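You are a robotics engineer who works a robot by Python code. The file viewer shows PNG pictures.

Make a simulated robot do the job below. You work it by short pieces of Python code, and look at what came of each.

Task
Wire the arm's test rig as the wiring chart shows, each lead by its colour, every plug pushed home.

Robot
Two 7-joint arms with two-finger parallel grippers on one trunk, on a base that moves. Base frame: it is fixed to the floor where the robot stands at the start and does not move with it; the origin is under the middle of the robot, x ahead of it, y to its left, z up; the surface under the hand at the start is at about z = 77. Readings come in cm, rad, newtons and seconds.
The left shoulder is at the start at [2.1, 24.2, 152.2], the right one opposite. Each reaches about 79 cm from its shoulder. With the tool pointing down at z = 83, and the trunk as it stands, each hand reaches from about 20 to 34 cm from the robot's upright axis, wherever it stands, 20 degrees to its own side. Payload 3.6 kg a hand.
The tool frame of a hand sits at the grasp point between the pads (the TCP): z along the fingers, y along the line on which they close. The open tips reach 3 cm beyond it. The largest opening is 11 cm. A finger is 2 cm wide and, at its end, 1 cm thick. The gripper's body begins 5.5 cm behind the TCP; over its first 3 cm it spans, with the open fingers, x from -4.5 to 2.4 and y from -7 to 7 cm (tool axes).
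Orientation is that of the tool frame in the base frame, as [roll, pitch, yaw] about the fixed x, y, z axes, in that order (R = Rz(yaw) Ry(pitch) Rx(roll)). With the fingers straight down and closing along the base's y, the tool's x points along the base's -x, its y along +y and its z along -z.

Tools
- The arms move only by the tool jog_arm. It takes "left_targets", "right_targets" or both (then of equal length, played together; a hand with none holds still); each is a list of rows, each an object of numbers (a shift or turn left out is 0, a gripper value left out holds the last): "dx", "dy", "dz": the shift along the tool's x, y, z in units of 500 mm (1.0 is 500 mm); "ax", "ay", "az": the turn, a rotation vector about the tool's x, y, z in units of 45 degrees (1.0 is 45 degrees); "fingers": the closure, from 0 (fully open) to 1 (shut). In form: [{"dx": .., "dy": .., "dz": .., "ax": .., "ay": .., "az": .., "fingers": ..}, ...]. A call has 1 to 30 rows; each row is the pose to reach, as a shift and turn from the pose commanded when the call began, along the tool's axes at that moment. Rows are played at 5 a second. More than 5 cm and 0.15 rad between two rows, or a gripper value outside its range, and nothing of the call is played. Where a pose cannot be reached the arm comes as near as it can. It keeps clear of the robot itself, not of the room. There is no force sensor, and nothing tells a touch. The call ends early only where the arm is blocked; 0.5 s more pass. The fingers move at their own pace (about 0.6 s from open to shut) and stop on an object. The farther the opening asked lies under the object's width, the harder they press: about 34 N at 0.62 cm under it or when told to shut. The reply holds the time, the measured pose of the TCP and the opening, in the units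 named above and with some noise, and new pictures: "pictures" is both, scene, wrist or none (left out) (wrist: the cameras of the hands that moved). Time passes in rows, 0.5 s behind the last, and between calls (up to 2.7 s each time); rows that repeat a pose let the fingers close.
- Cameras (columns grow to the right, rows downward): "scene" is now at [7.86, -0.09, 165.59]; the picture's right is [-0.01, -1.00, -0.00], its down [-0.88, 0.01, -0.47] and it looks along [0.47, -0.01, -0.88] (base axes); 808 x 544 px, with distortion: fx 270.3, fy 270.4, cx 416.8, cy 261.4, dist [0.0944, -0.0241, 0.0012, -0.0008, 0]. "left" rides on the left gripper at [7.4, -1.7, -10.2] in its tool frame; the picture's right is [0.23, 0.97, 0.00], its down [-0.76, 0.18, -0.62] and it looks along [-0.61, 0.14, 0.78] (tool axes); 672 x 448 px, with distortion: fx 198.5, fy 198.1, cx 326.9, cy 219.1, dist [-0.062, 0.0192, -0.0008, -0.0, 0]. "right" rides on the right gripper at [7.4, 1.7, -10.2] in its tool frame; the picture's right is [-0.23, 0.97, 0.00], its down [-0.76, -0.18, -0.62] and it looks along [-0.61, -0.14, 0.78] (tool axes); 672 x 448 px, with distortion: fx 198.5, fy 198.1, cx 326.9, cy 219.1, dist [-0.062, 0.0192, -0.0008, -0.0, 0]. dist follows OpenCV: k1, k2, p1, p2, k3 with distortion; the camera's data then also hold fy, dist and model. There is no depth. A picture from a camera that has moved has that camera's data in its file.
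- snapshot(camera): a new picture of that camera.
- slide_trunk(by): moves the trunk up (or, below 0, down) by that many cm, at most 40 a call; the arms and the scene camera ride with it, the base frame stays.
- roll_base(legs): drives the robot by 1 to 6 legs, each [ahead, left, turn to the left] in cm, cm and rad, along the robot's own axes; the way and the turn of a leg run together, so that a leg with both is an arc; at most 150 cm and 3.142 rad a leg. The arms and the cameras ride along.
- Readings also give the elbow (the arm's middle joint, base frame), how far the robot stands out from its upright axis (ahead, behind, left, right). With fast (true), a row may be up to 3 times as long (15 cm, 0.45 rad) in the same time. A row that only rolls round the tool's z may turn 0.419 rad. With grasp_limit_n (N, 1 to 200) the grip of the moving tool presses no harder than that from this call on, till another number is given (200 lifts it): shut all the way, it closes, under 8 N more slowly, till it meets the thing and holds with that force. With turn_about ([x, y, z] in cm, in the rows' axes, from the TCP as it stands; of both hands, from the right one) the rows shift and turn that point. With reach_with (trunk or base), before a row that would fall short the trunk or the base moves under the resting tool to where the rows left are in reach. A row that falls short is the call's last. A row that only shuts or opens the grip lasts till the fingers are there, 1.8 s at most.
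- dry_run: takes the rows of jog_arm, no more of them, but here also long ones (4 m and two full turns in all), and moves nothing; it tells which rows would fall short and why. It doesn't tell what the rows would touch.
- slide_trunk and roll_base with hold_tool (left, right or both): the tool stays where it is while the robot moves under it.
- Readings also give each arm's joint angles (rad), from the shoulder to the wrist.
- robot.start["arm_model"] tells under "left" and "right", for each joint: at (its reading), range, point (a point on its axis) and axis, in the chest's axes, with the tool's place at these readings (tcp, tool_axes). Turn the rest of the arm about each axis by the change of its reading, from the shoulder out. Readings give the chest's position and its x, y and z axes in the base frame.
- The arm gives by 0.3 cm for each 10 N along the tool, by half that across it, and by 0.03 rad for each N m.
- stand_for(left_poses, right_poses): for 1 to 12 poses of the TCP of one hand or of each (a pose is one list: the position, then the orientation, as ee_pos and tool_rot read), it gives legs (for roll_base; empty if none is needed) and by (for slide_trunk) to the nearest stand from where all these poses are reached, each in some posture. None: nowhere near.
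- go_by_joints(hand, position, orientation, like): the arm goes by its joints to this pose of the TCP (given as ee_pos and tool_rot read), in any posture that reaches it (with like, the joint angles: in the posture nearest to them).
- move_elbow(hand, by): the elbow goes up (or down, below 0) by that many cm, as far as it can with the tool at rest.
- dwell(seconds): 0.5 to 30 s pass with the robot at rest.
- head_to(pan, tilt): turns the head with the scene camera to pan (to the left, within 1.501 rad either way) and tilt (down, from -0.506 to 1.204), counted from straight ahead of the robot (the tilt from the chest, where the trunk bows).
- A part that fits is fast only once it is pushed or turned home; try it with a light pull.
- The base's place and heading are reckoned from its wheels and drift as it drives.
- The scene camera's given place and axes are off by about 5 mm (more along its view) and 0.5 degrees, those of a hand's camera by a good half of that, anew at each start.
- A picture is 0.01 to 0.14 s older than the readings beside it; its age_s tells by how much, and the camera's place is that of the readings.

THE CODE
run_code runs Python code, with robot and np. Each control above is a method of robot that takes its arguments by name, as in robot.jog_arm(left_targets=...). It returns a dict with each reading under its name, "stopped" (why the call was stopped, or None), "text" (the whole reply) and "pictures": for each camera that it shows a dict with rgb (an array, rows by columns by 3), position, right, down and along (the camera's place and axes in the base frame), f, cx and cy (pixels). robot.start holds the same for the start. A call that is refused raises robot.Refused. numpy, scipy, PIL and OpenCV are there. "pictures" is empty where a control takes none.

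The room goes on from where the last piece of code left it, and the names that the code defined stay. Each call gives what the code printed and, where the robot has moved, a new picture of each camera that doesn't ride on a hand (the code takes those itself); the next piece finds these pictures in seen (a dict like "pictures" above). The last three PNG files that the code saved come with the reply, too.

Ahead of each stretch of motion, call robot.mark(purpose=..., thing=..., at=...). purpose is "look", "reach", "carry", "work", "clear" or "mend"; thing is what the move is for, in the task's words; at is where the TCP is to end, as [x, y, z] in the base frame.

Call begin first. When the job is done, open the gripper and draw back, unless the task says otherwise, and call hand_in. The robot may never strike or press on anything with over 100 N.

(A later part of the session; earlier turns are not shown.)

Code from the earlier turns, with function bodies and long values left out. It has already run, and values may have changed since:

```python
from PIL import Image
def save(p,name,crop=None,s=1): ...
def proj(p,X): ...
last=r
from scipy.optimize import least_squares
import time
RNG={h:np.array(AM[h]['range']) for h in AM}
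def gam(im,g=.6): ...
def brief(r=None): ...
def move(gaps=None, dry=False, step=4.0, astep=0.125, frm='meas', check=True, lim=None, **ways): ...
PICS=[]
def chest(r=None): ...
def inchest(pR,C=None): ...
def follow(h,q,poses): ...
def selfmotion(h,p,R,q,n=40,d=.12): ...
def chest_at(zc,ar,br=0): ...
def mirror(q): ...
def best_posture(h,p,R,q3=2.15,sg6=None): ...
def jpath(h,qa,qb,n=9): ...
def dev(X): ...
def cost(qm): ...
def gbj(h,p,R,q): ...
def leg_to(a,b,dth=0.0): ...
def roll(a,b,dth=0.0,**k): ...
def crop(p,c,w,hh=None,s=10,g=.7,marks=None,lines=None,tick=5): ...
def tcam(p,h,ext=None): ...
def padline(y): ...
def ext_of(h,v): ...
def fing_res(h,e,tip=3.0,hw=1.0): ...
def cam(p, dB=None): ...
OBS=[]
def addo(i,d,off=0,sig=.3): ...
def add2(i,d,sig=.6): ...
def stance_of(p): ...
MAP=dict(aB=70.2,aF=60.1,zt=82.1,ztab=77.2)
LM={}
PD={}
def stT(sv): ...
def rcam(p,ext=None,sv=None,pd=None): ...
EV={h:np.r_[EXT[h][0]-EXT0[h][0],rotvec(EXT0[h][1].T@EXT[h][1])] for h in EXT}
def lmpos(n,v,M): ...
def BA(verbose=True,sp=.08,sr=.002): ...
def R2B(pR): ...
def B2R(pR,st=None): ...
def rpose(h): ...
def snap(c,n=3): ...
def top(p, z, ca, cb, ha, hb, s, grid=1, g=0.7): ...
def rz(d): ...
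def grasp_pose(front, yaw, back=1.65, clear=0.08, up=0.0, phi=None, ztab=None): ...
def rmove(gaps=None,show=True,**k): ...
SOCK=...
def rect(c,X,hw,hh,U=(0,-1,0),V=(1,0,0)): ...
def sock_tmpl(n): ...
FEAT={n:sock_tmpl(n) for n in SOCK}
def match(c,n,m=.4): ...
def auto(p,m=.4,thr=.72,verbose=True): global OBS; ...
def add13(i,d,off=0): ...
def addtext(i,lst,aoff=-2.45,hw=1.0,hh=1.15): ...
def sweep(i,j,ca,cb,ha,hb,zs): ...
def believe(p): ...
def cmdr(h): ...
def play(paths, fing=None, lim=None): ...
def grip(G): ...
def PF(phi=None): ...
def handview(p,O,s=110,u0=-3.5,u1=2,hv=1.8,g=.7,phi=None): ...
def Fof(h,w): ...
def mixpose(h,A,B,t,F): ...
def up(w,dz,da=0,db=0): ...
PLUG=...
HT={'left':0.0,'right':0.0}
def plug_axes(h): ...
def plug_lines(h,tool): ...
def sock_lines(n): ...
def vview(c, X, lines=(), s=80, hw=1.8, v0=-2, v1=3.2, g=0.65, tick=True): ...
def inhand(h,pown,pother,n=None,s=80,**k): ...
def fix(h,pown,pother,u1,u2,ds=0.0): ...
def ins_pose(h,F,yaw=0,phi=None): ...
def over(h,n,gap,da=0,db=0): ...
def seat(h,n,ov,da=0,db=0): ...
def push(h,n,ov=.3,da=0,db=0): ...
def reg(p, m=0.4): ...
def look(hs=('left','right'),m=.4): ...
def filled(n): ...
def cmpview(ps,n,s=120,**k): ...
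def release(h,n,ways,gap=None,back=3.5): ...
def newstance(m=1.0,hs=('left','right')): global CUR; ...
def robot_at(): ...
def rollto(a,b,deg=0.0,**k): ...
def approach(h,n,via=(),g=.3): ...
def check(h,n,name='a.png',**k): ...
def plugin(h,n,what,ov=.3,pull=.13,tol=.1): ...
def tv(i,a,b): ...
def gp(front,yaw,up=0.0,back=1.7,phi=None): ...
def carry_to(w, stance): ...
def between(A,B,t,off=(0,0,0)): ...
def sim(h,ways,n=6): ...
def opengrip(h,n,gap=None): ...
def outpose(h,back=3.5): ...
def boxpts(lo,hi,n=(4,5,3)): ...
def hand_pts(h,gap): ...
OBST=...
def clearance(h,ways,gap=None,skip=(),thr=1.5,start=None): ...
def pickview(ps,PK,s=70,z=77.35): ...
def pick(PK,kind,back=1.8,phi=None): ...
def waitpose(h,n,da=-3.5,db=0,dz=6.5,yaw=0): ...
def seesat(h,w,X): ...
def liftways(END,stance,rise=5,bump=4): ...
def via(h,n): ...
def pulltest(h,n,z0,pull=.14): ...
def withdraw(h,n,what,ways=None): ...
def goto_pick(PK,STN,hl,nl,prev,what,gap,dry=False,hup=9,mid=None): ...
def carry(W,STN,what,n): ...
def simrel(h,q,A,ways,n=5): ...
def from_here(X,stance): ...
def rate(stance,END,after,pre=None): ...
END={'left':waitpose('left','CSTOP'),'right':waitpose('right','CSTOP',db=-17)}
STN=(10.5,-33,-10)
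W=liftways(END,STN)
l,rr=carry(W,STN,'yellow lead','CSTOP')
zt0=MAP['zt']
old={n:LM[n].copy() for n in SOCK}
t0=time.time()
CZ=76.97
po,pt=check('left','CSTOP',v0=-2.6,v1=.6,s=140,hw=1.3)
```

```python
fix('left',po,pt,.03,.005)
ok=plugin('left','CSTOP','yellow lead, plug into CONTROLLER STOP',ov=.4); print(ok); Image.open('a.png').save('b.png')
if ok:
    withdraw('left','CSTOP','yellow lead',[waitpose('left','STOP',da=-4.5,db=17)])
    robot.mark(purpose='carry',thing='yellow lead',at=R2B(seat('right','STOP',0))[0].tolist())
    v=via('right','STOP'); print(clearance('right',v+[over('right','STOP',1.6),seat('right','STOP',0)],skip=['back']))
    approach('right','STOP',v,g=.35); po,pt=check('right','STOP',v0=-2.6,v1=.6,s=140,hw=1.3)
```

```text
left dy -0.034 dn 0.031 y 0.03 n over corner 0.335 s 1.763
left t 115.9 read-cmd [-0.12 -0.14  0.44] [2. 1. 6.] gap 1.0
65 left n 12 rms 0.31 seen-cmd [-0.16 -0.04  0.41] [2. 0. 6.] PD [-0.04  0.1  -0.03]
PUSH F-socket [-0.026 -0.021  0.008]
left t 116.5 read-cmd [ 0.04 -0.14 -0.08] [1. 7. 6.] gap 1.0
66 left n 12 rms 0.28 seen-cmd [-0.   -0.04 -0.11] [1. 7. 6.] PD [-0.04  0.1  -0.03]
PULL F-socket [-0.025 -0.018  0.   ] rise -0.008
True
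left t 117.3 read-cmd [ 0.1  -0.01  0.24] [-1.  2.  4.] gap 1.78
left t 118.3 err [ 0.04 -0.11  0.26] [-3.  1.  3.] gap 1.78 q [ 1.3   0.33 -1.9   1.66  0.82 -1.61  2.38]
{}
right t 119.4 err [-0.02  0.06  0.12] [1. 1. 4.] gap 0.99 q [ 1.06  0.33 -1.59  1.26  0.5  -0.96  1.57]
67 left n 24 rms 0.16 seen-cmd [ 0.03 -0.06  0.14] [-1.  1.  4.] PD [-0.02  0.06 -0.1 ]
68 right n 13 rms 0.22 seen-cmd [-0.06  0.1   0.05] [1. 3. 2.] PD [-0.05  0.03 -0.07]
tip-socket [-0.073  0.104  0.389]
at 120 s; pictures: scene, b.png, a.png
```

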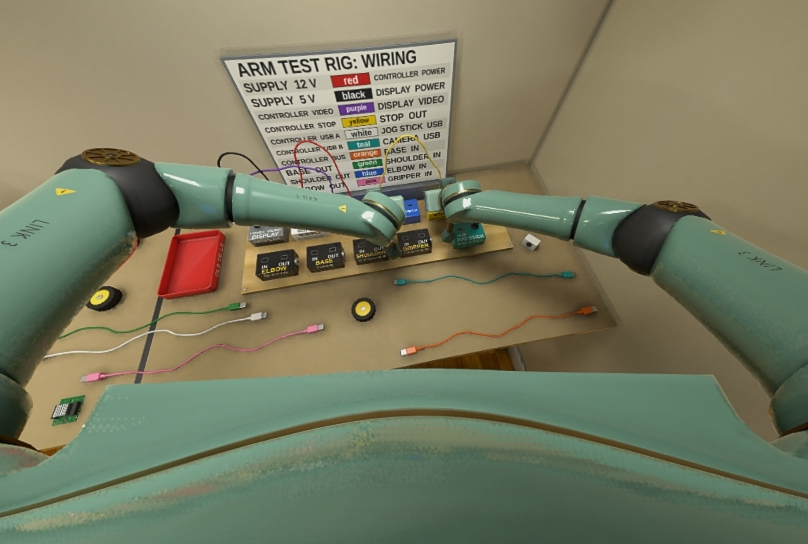

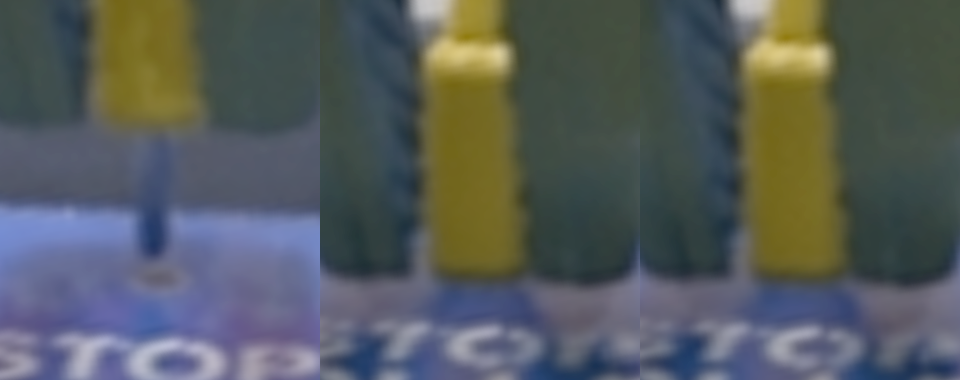

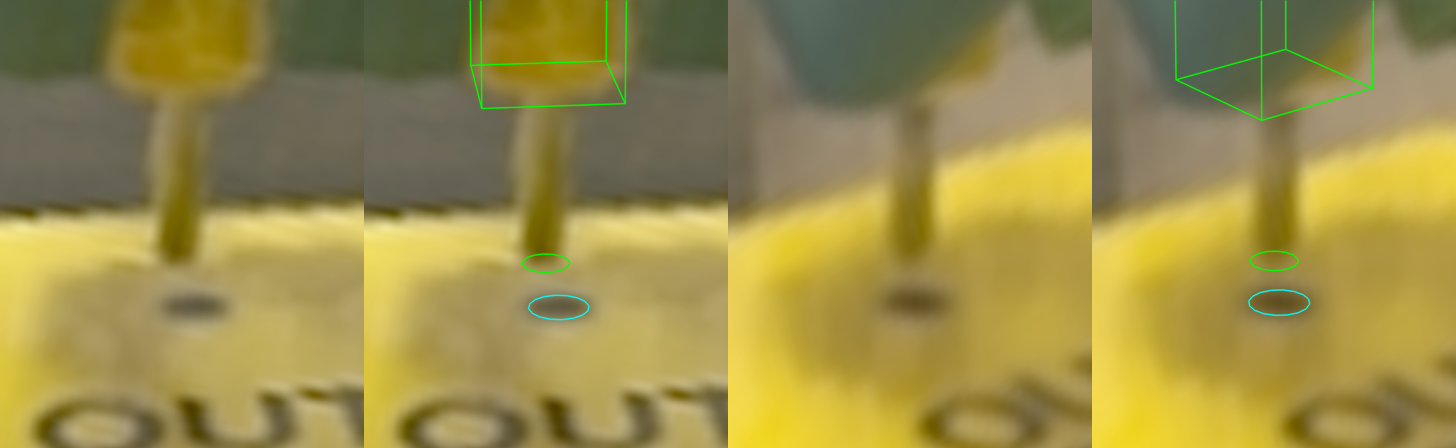

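```python
fix('right',po,pt,-.02,.01)
ok=plugin('right','STOP','yellow lead, plug into STOP OUT',ov=.4); print(ok)
PK={'left':((49.62,-36.15),86),'right':((43.6,-81.0),-97)}
def ways_to_hover(PK,STN,hl,hup=9):
    HV={h:carry_to(gp(*PK[h],up=hup),STN) for h in PK}; W={}
    for h in HV:
        if h==hl: o=outpose(h); W[h]=[o,between(o,HV[h],.5,(0,0,4)),HV[h]]
        else: o=cmdr(h); W[h]=[between(o,HV[h],.12,(-.5,0,0)),between(o,HV[h],.55,(0,0,2.5)),HV[h]]
    return W
for st in [(10,-50,0),(10,-46,0),(10,-42,0),(8,-46,-10),(8,-42,-15),(8,-38,-20),(8,-34,-30),(6,-38,-25)]:
    W=ways_to_hover(PK,st,'right'); rate(st,PK,{h:[gp(*PK[h])] for h in PK},W)
    print('    now elbow',min(t[2][1] for t in simrel('right',np.array(last['right_joint angles']),cmdr('right'),W['right'])).round(0))
```

```text
right dy 0.025 dn 0.049 y -0.026 n over corner 0.349 s 1.86
right t 121.3 read-cmd [-0.19 -0.12  0.44] [ 2. -3.  3.] gap 0.99
69 right n 11 rms 0.22 seen-cmd [-0.14 -0.01  0.34] [-0. -2.  0.] PD [ 0.05  0.11 -0.1 ]
PUSH F-socket [-0.    -0.005 -0.059]
right t 121.9 read-cmd [-0.05 -0.11 -0.08] [1. 1. 4.] gap 0.99
70 right n 11 rms 0.25 seen-cmd [ 0.   -0.   -0.18] [-1.  2.  0.] PD [ 0.05  0.11 -0.1 ]
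PULL F-socket [-0.004 -0.002 -0.059] rise -0.000
True
(10, -50, 0)  | l mar 0.27 q4 1.00 q6 -1.58 err 0.000 elb -32 | r mar 0.36 q4 1.25 q6 -0.94 err 0.000 elb -87
    now elbow -78.0
(10, -46, 0)  | l mar 0.14 q4 0.81 q6 -1.59 err 0.000 elb -32 | r mar 0.35 q4 1.25 q6 -0.94 err 0.000 elb -86
    now elbow -79.0
(10, -42, 0)  | l mar 0.04 q4 0.52 q6 -1.60 err 0.131 elb -31 | r mar 0.35 q4 1.25 q6 -0.94 err 0.000 elb -85
    now elbow -81.0
(8, -46, -10)  | l mar 0.34 q4 0.99 q6 -1.56 err 0.000 elb -32 | r mar 0.39 q4 1.25 q6 -0.94 err 0.000 elb -85
    now elbow -76.0
(8, -42, -15)  | l mar 0.32 q4 0.93 q6 -1.56 err 0.000 elb -31 | r mar 0.40 q4 1.22 q6 -0.94 err 0.000 elb -83
    now elbow -76.0
(8, -38, -20)  | l mar 0.30 q4 0.84 q6 -1.56 err 0.000 elb -31 | r mar 0.41 q4 1.11 q6 -0.94 err 0.000 elb -80
    now elbow -75.0
(8, -34, -30)  | l mar 0.41 q4 0.91 q6 -1.55 err 0.000 elb -31 | r mar 0.41 q4 0.78 q6 -0.94 err 0.000 elb -75
    now elbow -73.0
(6, -38, -25)  | l mar 0.41 q4 0.91 q6 -1.54 err 0.000 elb -32 | r mar 0.43 q4 0.83 q6 -0.94 err 0.000 elb -77
    now elbow -73.0
at 122 s; pictures: scene, a.png
```

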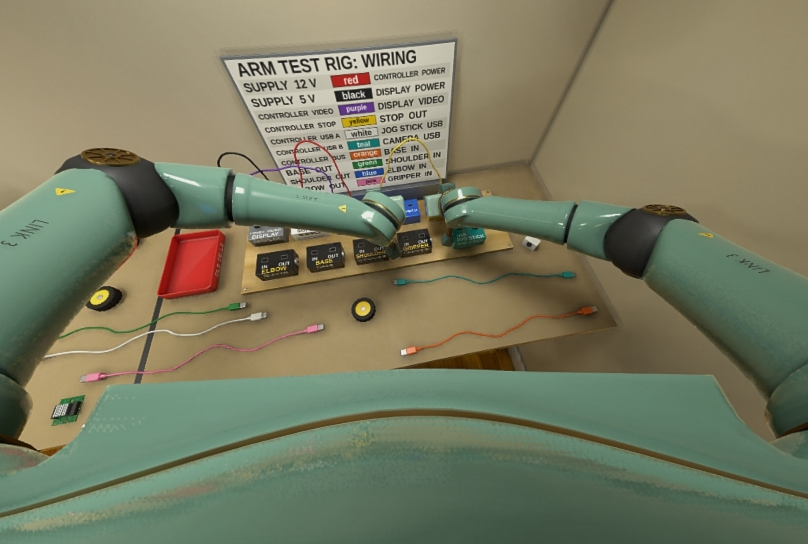

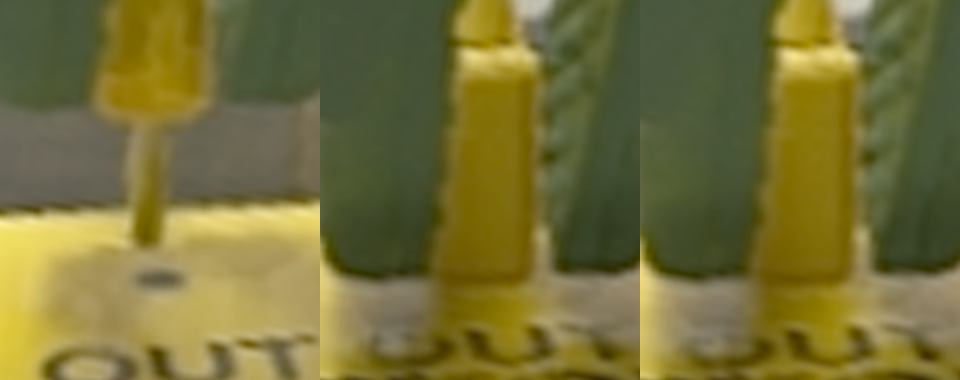

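```python
dz=MAP['zt']-81.53
for k in('table','board','front','stick','back','tray','wh0','wh1','wh2','cube','pcb'): lo,hi=OBST[k]; OBST[k]=(lo,(hi[0],hi[1],hi[2]+dz))
l,rr=goto_pick(PK,(8,-34,-30),'right','STOP','yellow lead','teal lead',2.7)
print(B2R((np.array(last['right_elbow']),np.eye(3)))[0])
save(rr['rgb'],'b.png',None,1.5)
```

```text
{'left': {}, 'right': {'fing:back': 1.21}}
left q [ 1.41  0.11 -2.13  1.29  2.35 -2.17  0.89] margin 0.44 q6max -1.55 err 0.000 elbow b -15..-7 z>117
right q [ 1.41  0.17 -2.12  1.21  1.56 -1.87 -0.06] margin 0.44 q6max -0.93 err 0.000 elbow b -73..-66 z>111
right t 122.6 read-cmd [ 0.08 -0.13  0.04] [ 0. -6.  5.] gap 1.8
left t 127.8 err [-0.02 -0.22  0.01] [-1.  4.  8.] gap 2.71 q [ 1.4   0.11 -2.12  1.28  2.36 -2.19  0.9 ]
right t 127.8 err [ 0.07  0.01 -0.  ] [-3. -4. -1.] gap 2.71 q [ 1.38  0.18 -2.08  1.19  1.53 -1.89 -0.07]
roll t 129.6 None [  7.82 -34.33 -30.83]
71 left n 26 rms 0.12 PD [-0.08 -0.04  0.09]
few landmarks 72 0
72 right n 0 rms 0.00 PD [0. 0. 0.]
stance 9 [-0.44   0.265  0.023] robot [  8.06 -34.31 -30.56]
[ 24.335 -74.781 118.39 ]
at 130 s; pictures: scene, a.png, b.png
```

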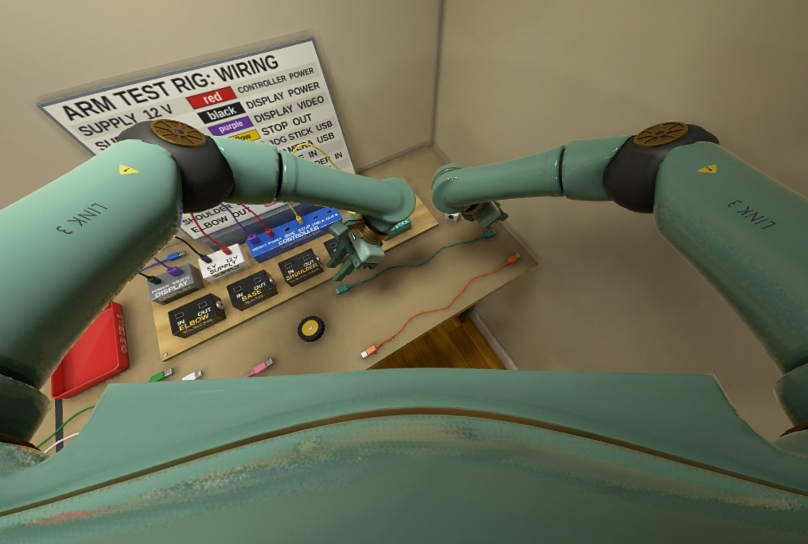

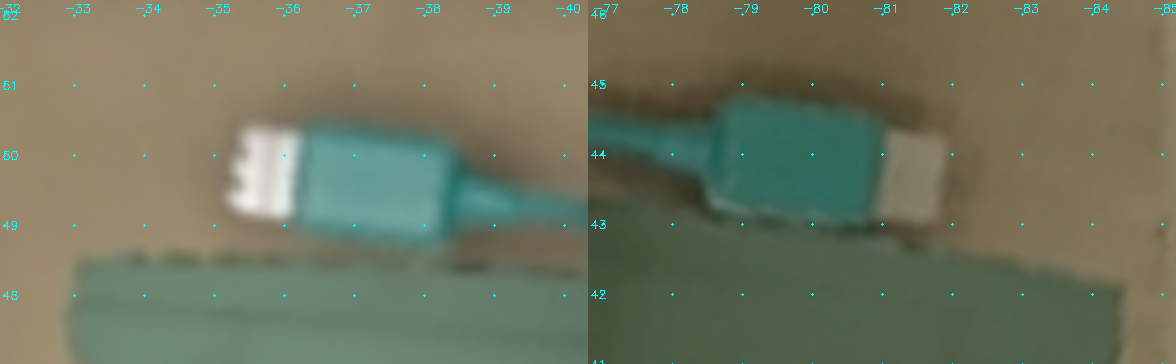

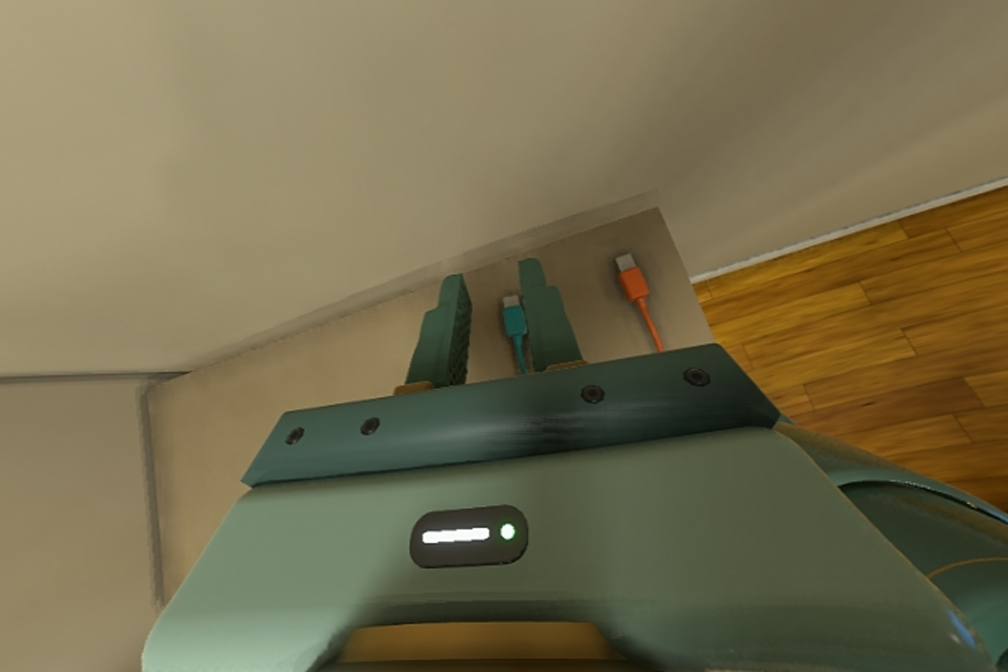

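```python
PLUG['usb'].update(w=1.55,t=.85,L=2.25,sl=.97)
PK={'left':((49.7,-36.2),83),'right':((43.75,-80.95),-98)}
l,rr=pick(PK,'usb',back=1.8)
END={'left':waitpose('left','USBB'),'right':waitpose('right','CAM')}
AFT={'left':[seat('left','USBB',0),waitpose('left','USBB',da=-4.5)],'right':[seat('right','CAM',0)]}
def nowelbow(W): return min(t[2][1] for t in simrel('right',np.array(last['right_joint angles']),cmdr('right'),W['right'])).round(1)
for st in [(11,-35,-12),(11,-33,-15),(11,-30,-15),(10,-33,-20),(9,-35,-15),(12,-30,-20)]: rate(st,END,AFT); print('   now',nowelbow(liftways(END,st)))
```

```text
left {} q [ 1.16  0.02 -2.09  0.96  2.09 -2.09  0.68] margin 0.42 q6max -2.09 err 0.000 elbow b -31..-30 z>112
right {'body:cube': 0.56} q [ 1.16  0.01 -2.11  0.76  1.38 -1.65 -0.26] margin 0.41 q6max -1.65 err 0.000 elbow b -74..-69 z>112
left t 131.6 read-cmd [0.02 0.13 0.03] [-1.  3.  2.] gap 1.5
right t 131.6 read-cmd [ 0.1   0.18 -0.02] [-2. -1.  3.] gap 1.52
73 left n 20 rms 0.21 seen-cmd [-0.04  0.09  0.04] [0. 2. 1.] PD [-0.07 -0.03  0.01]
few landmarks 74 0
74 right n 0 rms 0.00 seen-cmd [ 0.1   0.18 -0.02] [-2. -1.  3.] PD [0. 0. 0.]
(11, -35, -12)  | l mar 0.39 q4 0.98 q6 -1.25 err 0.000 elb -20 | r mar 0.43 q4 0.80 q6 -0.76 err 0.000 elb -79
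   now -83.1
(11, -33, -15)  | l mar 0.39 q4 0.98 q6 -1.27 err 0.000 elb -20 | r mar 0.43 q4 0.80 q6 -0.69 err 0.000 elb -78
   now -82.6
(11, -30, -15)  | l mar 0.28 q4 0.87 q6 -1.22 err 0.000 elb -21 | r mar 0.43 q4 0.80 q6 -0.63 err 0.000 elb -76
   now -83.3
(10, -33, -20)  | l mar 0.42 q4 0.98 q6 -1.30 err 0.000 elb -20 | r mar 0.43 q4 0.80 q6 -0.60 err 0.000 elb -75
   now -80.2
(9, -35, -15)  | l mar 0.42 q4 0.98 q6 -1.22 err 0.000 elb -21 | r mar 0.43 q4 0.80 q6 -0.67 err 0.000 elb -77
   now -81.3
(12, -30, -20)  | l mar 0.41 q4 0.98 q6 -1.33 err 0.000 elb -20 | r mar 0.43 q4 0.80 q6 -0.61 err 0.000 elb -75
   now -81.8
at 132 s; pictures: scene, a.png
```

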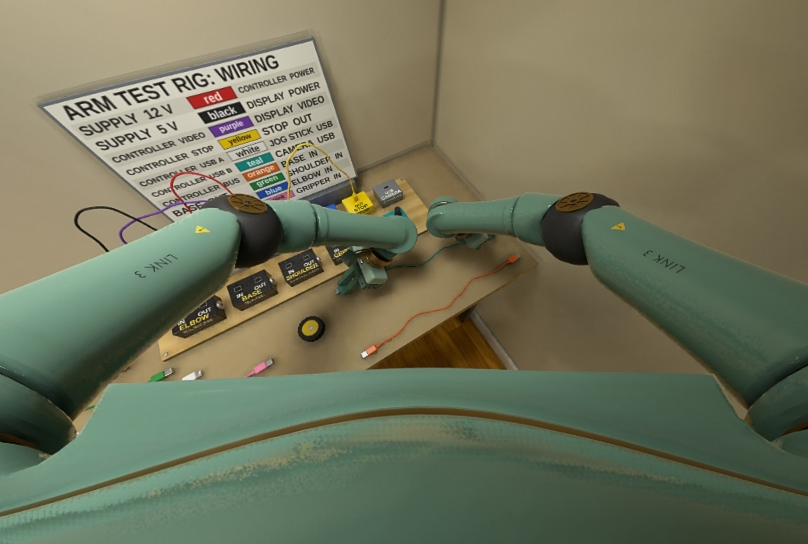

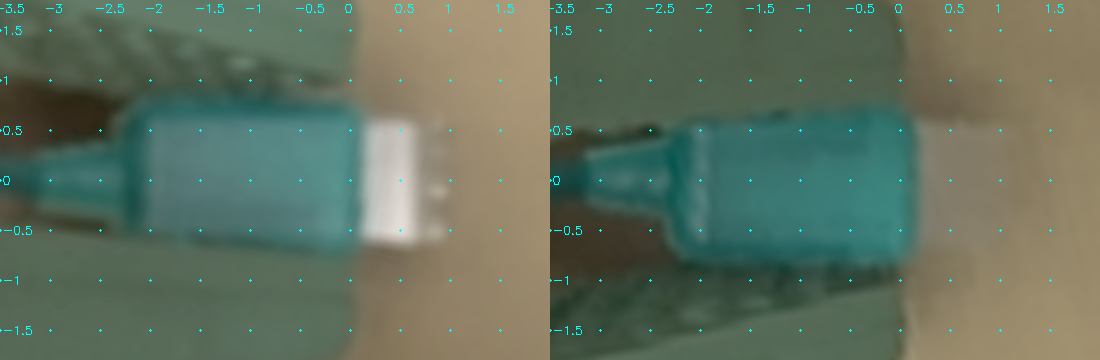

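```python
def plan2(STN,END,AFT,rise=9.5,tm=.5,fm=.6,show=True):
    W1={};W2={};txt=''
    for h in END:
        g=cmdr(h); u=up(g,rise); u=(u[0]-1.0*(g[1]@plug_axes(h)[0]),u[1]); W1[h]=[u]
        U=(from_here(u[0],STN),rz(STN[2]-robot_at()[2])@u[1]); E=END[h]
        Fm=Fof(h,U)*(1-fm)+Fof(h,E)*fm; Fm[2]=Fof(h,E)[2]+2.5; W2[h]=[mixpose(h,U,E,tm,Fm),E]
        o1=simrel(h,np.array(last[h+'_joint angles']),g,[u]); o2=simrel(h,o1[-1][0],u,[carry_to(w,STN) for w in W2[h]+AFT[h]])
        qs=np.array([t[0] for t in o1+o2]); el=np.array([from_here(t[2],STN) for t in o2])
        txt+=' | %s mar %.2f q4 %.2f q6 %.2f err %.3f now %.1f elb %.1f %s'%(h[0],np.minimum(qs-RNG[h][:,0],RNG[h][:,1]-qs).min(),qs[:,3].min(),qs[:,5].max(),max(t[1] for t in o1+o2),min(t[2][1] for t in o1),el[:,1].min(),clearance(h,W2[h],start=U))
    if show: print(STN,txt)
    return W1,W2
for st in [(10,-33,-20),(11,-31,-18),(10,-31,-20),(10,-29,-18)]: plan2(st,END,AFT)
plan2((10,-31,-20),END,AFT,fm=.75);
```

```text
(10, -33, -20)  | l mar 0.43 q4 1.02 q6 -1.30 err 0.000 now -30.7 elb -20.5 {} | r mar 0.45 q4 0.85 q6 -0.60 err 0.000 now -74.3 elb -75.8 {}
(11, -31, -18)  | l mar 0.39 q4 1.02 q6 -1.28 err 0.000 now -30.7 elb -20.5 {} | r mar 0.45 q4 0.85 q6 -0.62 err 0.000 now -74.3 elb -75.6 {}
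(10, -31, -20)  | l mar 0.43 q4 1.02 q6 -1.27 err 0.000 now -30.7 elb -20.6 {} | r mar 0.45 q4 0.85 q6 -0.56 err 0.000 now -74.3 elb -74.5 {}
(10, -29, -18)  | l mar 0.30 q4 0.85 q6 -1.20 err 0.000 now -30.7 elb -20.9 {} | r mar 0.45 q4 0.85 q6 -0.55 err 0.000 now -74.3 elb -73.8 {}
(10, -31, -20)  | l mar 0.43 q4 1.02 q6 -1.26 err 0.000 now -30.7 elb -20.8 {} | r mar 0.45 q4 0.85 q6 -0.56 err 0.000 now -74.3 elb -74.3 {}
at 132 s; pictures: none, as the robot has not moved
```

```python
def carry2(STN,END,AFT,what,n,**k):
    W1,W2=plan2(STN,END,AFT,**k)
    robot.mark(purpose='carry',thing=what,at=R2B(seat('left',n,0))[0].tolist())
    rmove(**W1,frm='cmd'); rollto(*STN); newstance()
    for h in W2: print(h,*sim(h,[R2B(w) for w in W2[h]]))
    rmove(**W2,frm='cmd'); l,rr=look(m=.7); believe(l);believe(rr); return l,rr
def showhands(l,rr): save(np.vstack([inhand('left',l,rr,s=90,v0=-1.5,v1=4.8,hw=1.7),inhand('right',rr,l,s=90,v0=-1.5,v1=4.8,hw=1.7)]),'a.png')
l,rr=carry2((10.5,-32,-20),END,AFT,'teal lead','USBB',fm=.7); showhands(l,rr)
print(B2R((np.array(last['right_elbow']),np.eye(3)))[0])
```

```text
(10.5, -32, -20)  | l mar 0.43 q4 1.02 q6 -1.30 err 0.000 now -30.7 elb -20.6 {} | r mar 0.45 q4 0.85 q6 -0.60 err 0.000 now -74.3 elb -75.2 {}
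left t 133.0 err [0.14 0.17 0.02] [-1.  2.  2.] gap 1.5 q [ 1.41  0.09 -2.11  1.29  2.35 -2.21  0.89]
right t 133.0 err [-0.01  0.08 -0.05] [-0. -2.  2.] gap 1.52 q [ 1.39  0.16 -2.06  1.2   1.57 -1.95 -0.02]
roll t 134.7 None [ 10.42 -31.88 -19.56]
75 left n 19 rms 0.07 PD [-0.05 -0.07  0.08]
few landmarks 76 0
76 right n 0 rms 0.00 PD [0. 0. 0.]
stance 10 [-0.487  0.058  0.023] robot [ 10.37 -32.1  -19.55]
left q [ 1.42  0.16 -2.03  1.45  1.06 -1.57  2.51] margin 0.50 q6max -1.50 err 0.000 elbow b -20..-17 z>120
right q [ 1.15  0.46 -1.55  1.39  0.73 -0.88  1.24] margin 0.57 q6max -0.88 err 0.000 elbow b -75..-69 z>114
left t 138.9 err [ 0.11 -0.01  0.01] [-3. -1.  2.] gap 1.5 q [ 1.42  0.17 -2.02  1.46  1.05 -1.58  2.51]
right t 138.9 err [-0.12  0.1  -0.05] [ 6.  3. -1.] gap 1.51 q [ 1.13  0.46 -1.52  1.4   0.73 -0.9   1.23]
77 left n 22 rms 0.28 seen-cmd [-0.14  0.07  0.03] [-3. -1. -2.] PD [-0.25  0.08  0.02]
78 right n 9 rms 0.45 seen-cmd [-0.27  0.15 -0.03] [ 6.  2. -3.] PD [-0.15  0.05  0.02]
[ 27.197 -75.27  113.33 ]
at 139 s; pictures: scene, a.png
```

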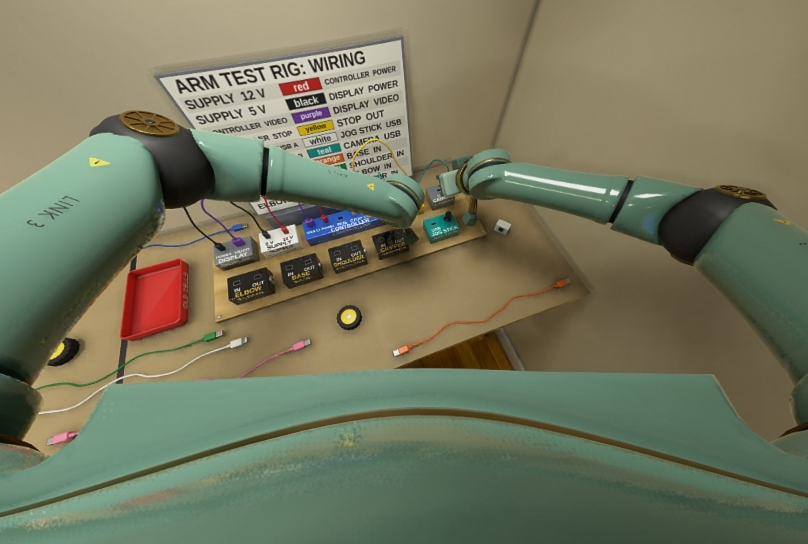

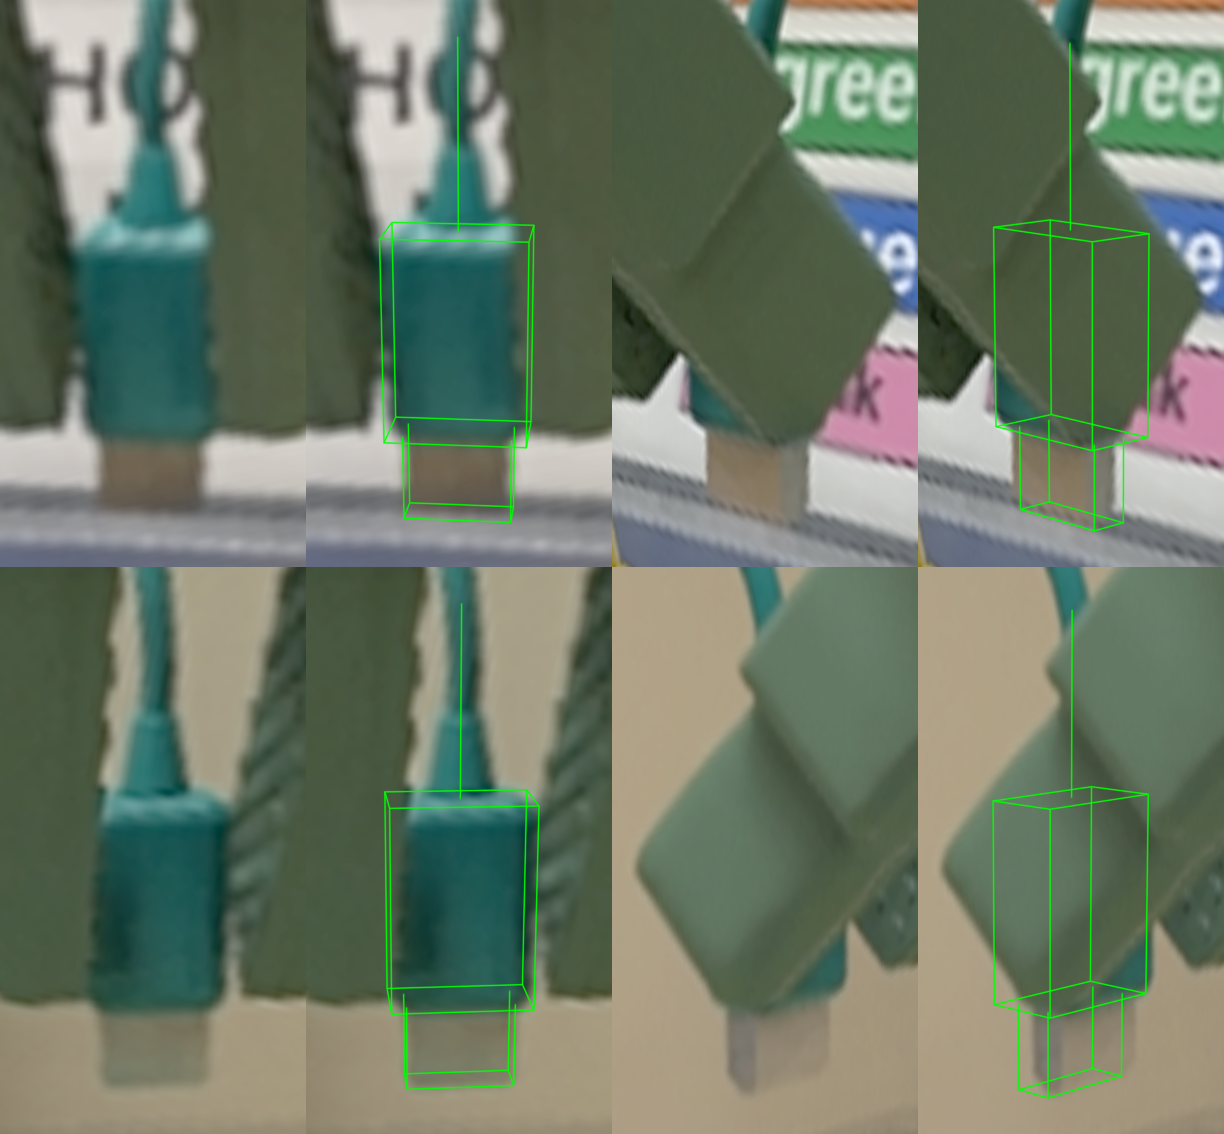

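```python
def resid(p): 
    c=rcam(p); return [(o[1],(proj(c,LM[o[1]])[0]-o[2]).round(1).tolist()) for o in OBS if o[0]==p['id']]
print(resid(rr))
PLUG['usb'].update(w=1.5,sl=.93,sw=1.18)
fix('left',l,rr,-.01,-.083,0); HT['right']=-.02; fix('right',rr,l,.015,.14,.05)
approach('left','USBB',via('left','USBB'),g=.35); po,pt=check('left','USBB')
s=snap('scene'); save(gam(s['rgb'][110:260,300:540],.75),'b.png',None,5)
```

```text
[('USBA', [-0.3, 0.0]), ('USBB', [-0.5, 0.1]), ('CAM', [-0.2, 0.1]), ('p_B-50.6', [0.2, 0.1]), ('p_B-52.6', [0.3, -0.0]), ('p_B-59.8', [0.0, -0.1]), ('p_B-62.0', [0.0, -0.1]), ('p_B-41.0', [0.2, 0.1]), ('p_B-43.8', [1.7, -0.5])]
left dy -0.003 dn 0.117 y 0.037 n over corner 0.342 s 1.8
right dy 0.006 dn 0.198 y -0.034 n over corner 0.387 s 1.854
left t 140.2 err [ 0.25  0.   -0.1 ] [1. 3. 5.] gap 1.5 q [ 1.31  0.09 -2.06  1.15  0.94 -1.33  2.36]
79 left n 14 rms 0.35 seen-cmd [-0.11  0.   -0.1 ] [1. 2. 1.] PD [-0.36 -0.    0.  ]
80 right n 8 rms 0.39 seen-cmd [-0.03  0.04  0.  ] [-2. -1.  1.] PD [-0.18  0.07  0.01]
tip-socket [-0.118  0.005  0.243]
at 140 s; pictures: scene, a.png, b.png
```

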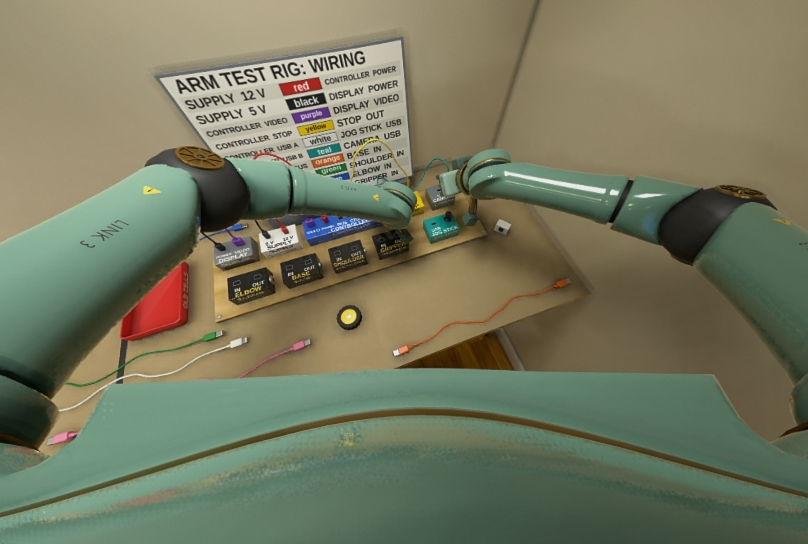

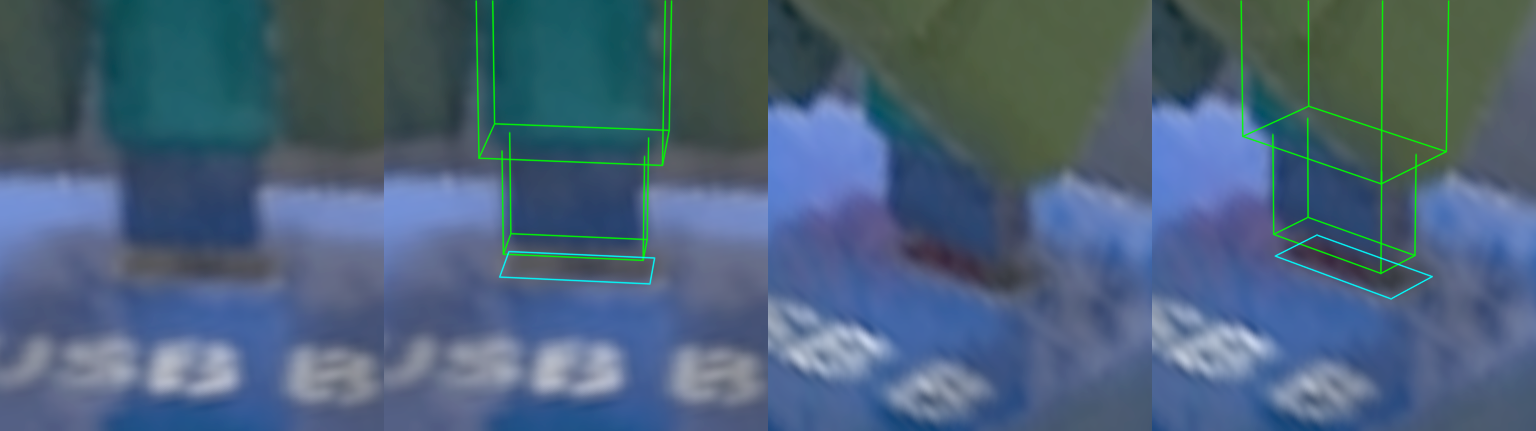

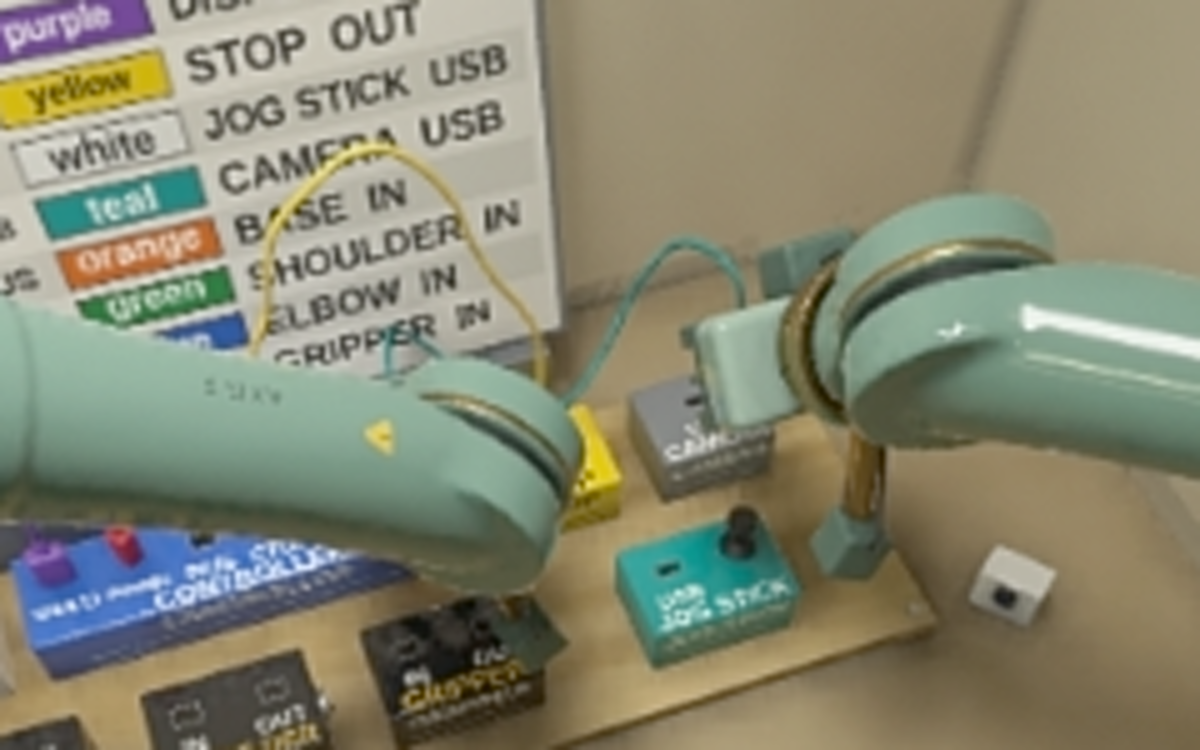

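```python
FEAT.pop('p_B-43.8'); OBS[:]=[o for o in OBS if o[1]!='p_B-43.8']
for p in(po,pt): reg(p,.3)
print(resid(po),po['rms']); believe(po); print(Fof('left',rcam(po)['tool'])-LM['USBB'])
save(inhand('left',po,pt,'USBB',s=120,hw=1.6,v0=-2.4,v1=.6),'a.png')
```

```text
[('BUS', [-0.2, -0.2]), ('USBA', [0.3, -0.1]), ('CAM', [-0.2, -0.1]), ('GR_IN', [-0.3, -0.2]), ('p_B-16.0', [-0.5, -0.2]), ('p_B-24.0', [0.5, 0.1]), ('p_B-26.5', [-0.1, 0.3]), ('p_B-29.0', [0.1, 0.1]), ('p_B-50.6', [0.1, 0.2]), ('p_B-52.6', [0.1, 0.2]), ('p_B-32.0', [0.1, 0.2]), ('p_B-35.0', [0.3, 0.2]), ('p_B-38.0', [0.6, 0.2]), ('p_B-41.0', [0.4, 0.2])] 0.2589473235655706
[-0.113  0.005  1.169]
at 140 s; pictures: a.png
```

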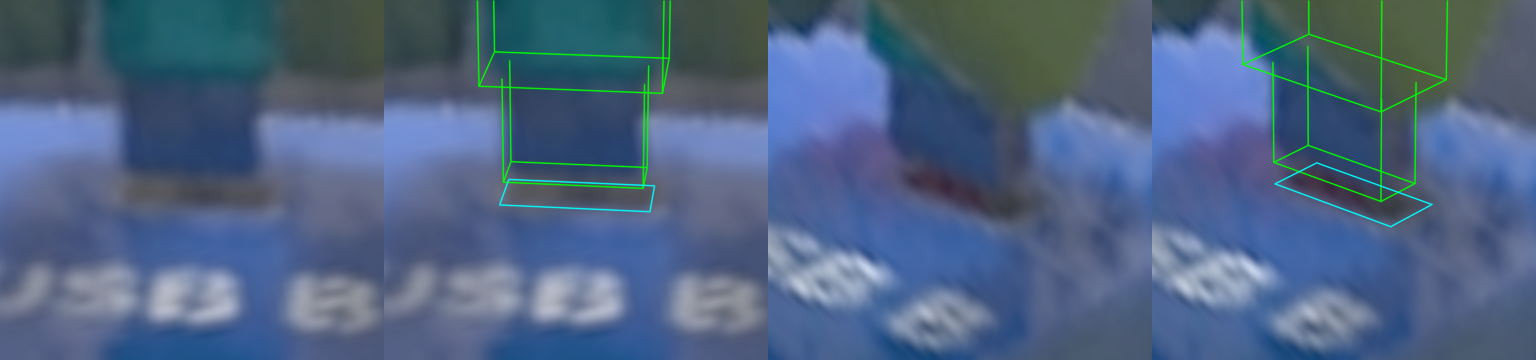

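```python
fix('left',po,pt,-.03,0)
ok=plugin('left','USBB','teal lead, plug into CONTROLLER USB B',ov=.5); print(ok); Image.open('a.png').save('b.png')
v=via('right','CAM'); cl=clearance('right',v+[over('right','CAM',1.6),seat('right','CAM',.3)],skip=['back'],thr=3); print(cl)
if ok and min(cl.values(),default=9)>.7:
    withdraw('left','USBB','teal lead')
    robot.mark(purpose='carry',thing='teal lead',at=R2B(seat('right','CAM',0))[0].tolist())
    approach('right','CAM',v,g=.35); po,pt=check('right','CAM')
```

```text
left dy 0.035 dn -0.041 y 0.072 n over corner 0.301 s 1.8
left t 141.8 read-cmd [-0.04 -0.12  0.64] [ 1. -3.  6.] gap 1.5
82 left n 12 rms 0.25 seen-cmd [-0.16 -0.02  0.5 ] [ 1. -4.  2.] PD [-0.12  0.1  -0.13]
PUSH F-socket [ 0.014 -0.011  0.013]
left t 142.4 read-cmd [ 0.16 -0.11  0.04] [-1.  5.  3.] gap 1.5
few landmarks 83 1
83 left n 8 rms 0.19 seen-cmd [ 0.03 -0.   -0.1 ] [-1.  4.  3.] PD [-0.13  0.11 -0.13]
PULL F-socket [0.018 0.002 0.022] rise 0.010
True
{'cam:front': 2.8}
left t 143.1 read-cmd [ 0.38 -0.12  0.16] [ 5. -2.  3.] gap 2.28
left t 144.0 err [ 0.18 -0.09 -0.07] [ 3. -3.  1.] gap 2.28 q [ 1.42  0.16 -2.03  1.48  1.06 -1.61  2.54]
right t 145.1 err [ 0.23 -0.06  0.24] [-7. -6. -1.] gap 1.51 q [ 1.09  0.27 -1.56  1.    0.66 -0.64  1.1 ]
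84 left n 21 rms 0.22 seen-cmd [-0.09  0.04 -0.02] [ 5. -4.  0.] PD [-0.25  0.16  0.06]
few landmarks 85 0
85 right n 0 rms 0.00 seen-cmd [ 0.23 -0.06  0.24] [-8. -4. -1.] PD [0. 0. 0.]
tip-socket [ 0.249 -0.095  0.6  ]
at 145 s; pictures: scene, b.png, a.png
```

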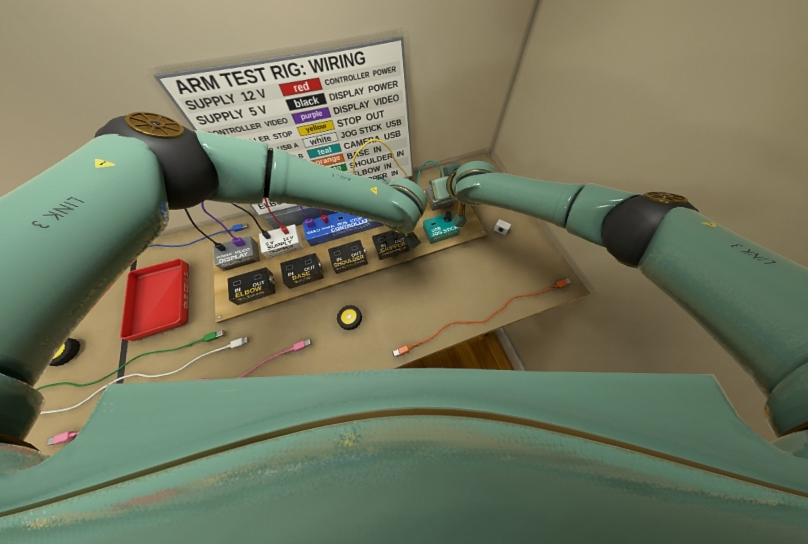

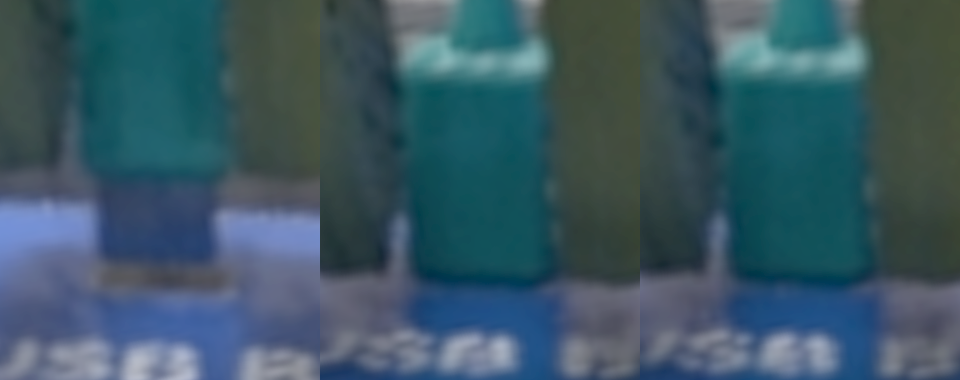

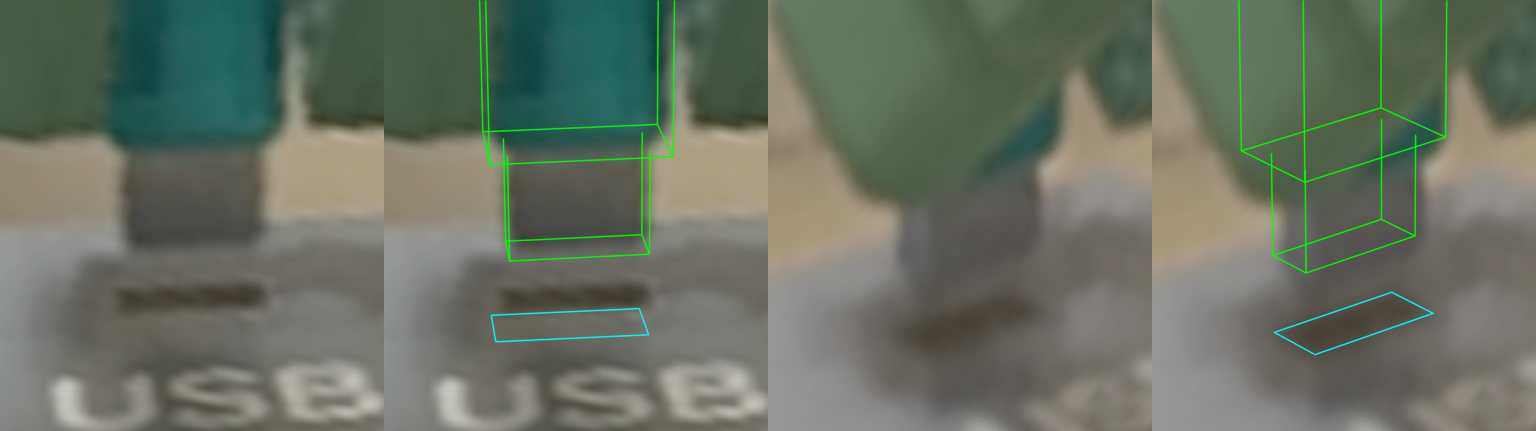

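```python
def reg(p,m=.4):
    if p['id'] not in PD:
        prev=[q for q in PICS[:p['id']] if q['cam']==p['cam'] and q.get('st')==p['st'] and q['id'] in PD]
        PD[p['id']]=PD[prev[-1]['id']].copy() if prev else np.zeros(6)
    ms=[m,.3,.2]
    auto(p,m=m,verbose=False)
    if sum(o[0]==p['id'] for o in OBS)<5: ms=[1.0,.4,.2]
    for mm in ms:
        OBS[:]=[o for o in OBS if not(o[0]==p['id'] and o[1] in FEAT)]
        auto(p,m=mm,verbose=False); ob=[o for o in OBS if o[0]==p['id']]
        if not ob: break
        X=np.array([LM[o[1]] for o in ob]);uv=np.array([o[2] for o in ob]);sg=np.array([o[3] for o in ob])[:,None]
        o=least_squares(lambda v:np.r_[((proj(rcam(p,pd=v),X)-uv)/sg).ravel(),v/np.array([.15]*3+[.002]*3)],PD[p['id']],loss='soft_l1',f_scale=2.,x_scale=[.1]*3+[.002]*3)
        PD[p['id']]=o.x; p['rms']=float(np.sqrt(((proj(rcam(p),X)-uv)**2).mean()))
    if len(ob)<3: print('few landmarks',p['id'],len(ob))
PD.pop(po['id']); reg(po); print(resid(po),PD[po['id']]); believe(po); print(Fof('right',rcam(po)['tool'])-LM['CAM'])
save(inhand('right',po,pt,'CAM',s=120,hw=1.6,v0=-2.4,v1=.6),'a.png')
```

```text
[('CAM', [-0.6, -0.1]), ('p_B-50.6', [0.0, 0.1]), ('p_B-52.6', [0.2, 0.1]), ('p_B-62.0', [0.5, -0.1])] [-0.289  0.081 -0.107  0.001  0.    -0.001]
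[-0.046 -0.004  1.422]
at 145 s; pictures: a.png
```

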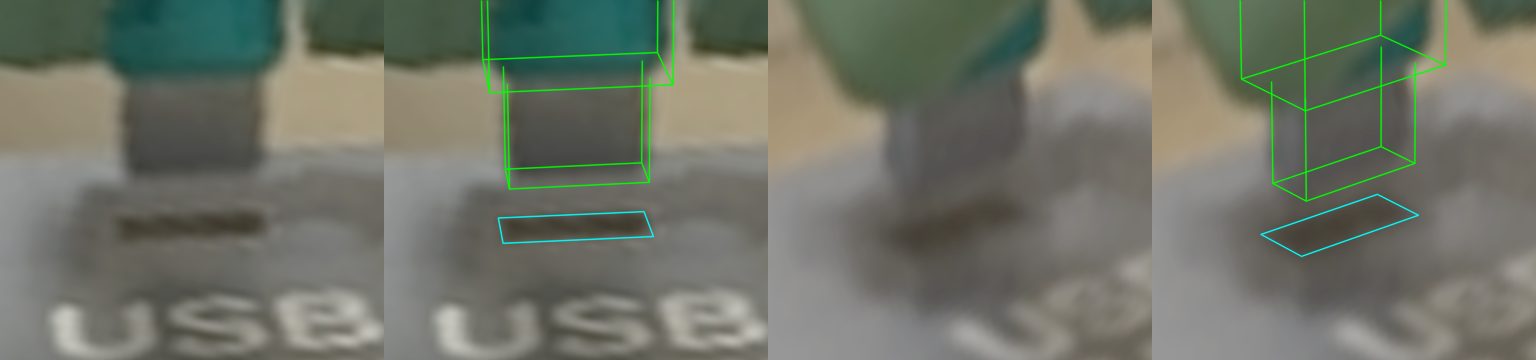

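```python
fix('right',po,pt,0,-.03,-.02)
ok=plugin('right','CAM','teal lead, plug into CAMERA USB',ov=.55); print(ok)
p=snap('left'); save(gam(p['rgb'][::-1,::-1],.75),'b.png',None,2)
```

```text
right dy -0.006 dn -0.055 y -0.04 n over corner 0.332 s 1.834
right t 146.7 read-cmd [ 0.09 -0.27  0.55] [ 1. -5.  1.] gap 1.51
86 right n 3 rms 0.10 seen-cmd [-0.15  0.02  0.54] [ 2. -5.  1.] PD [-0.24  0.28 -0.01]
PUSH F-socket [0.05  0.023 0.006]
right t 147.5 read-cmd [ 0.29 -0.28 -0.11] [ 3.  5. -0.] gap 1.51
few landmarks 87 2
87 right n 2 rms 0.03 seen-cmd [ 0.1   0.04 -0.13] [ 3.  5. -0.] PD [-0.19  0.32 -0.02]
PULL F-socket [ 0.081  0.048 -0.01 ] rise -0.016
True
at 148 s; pictures: scene, a.png, b.png
```

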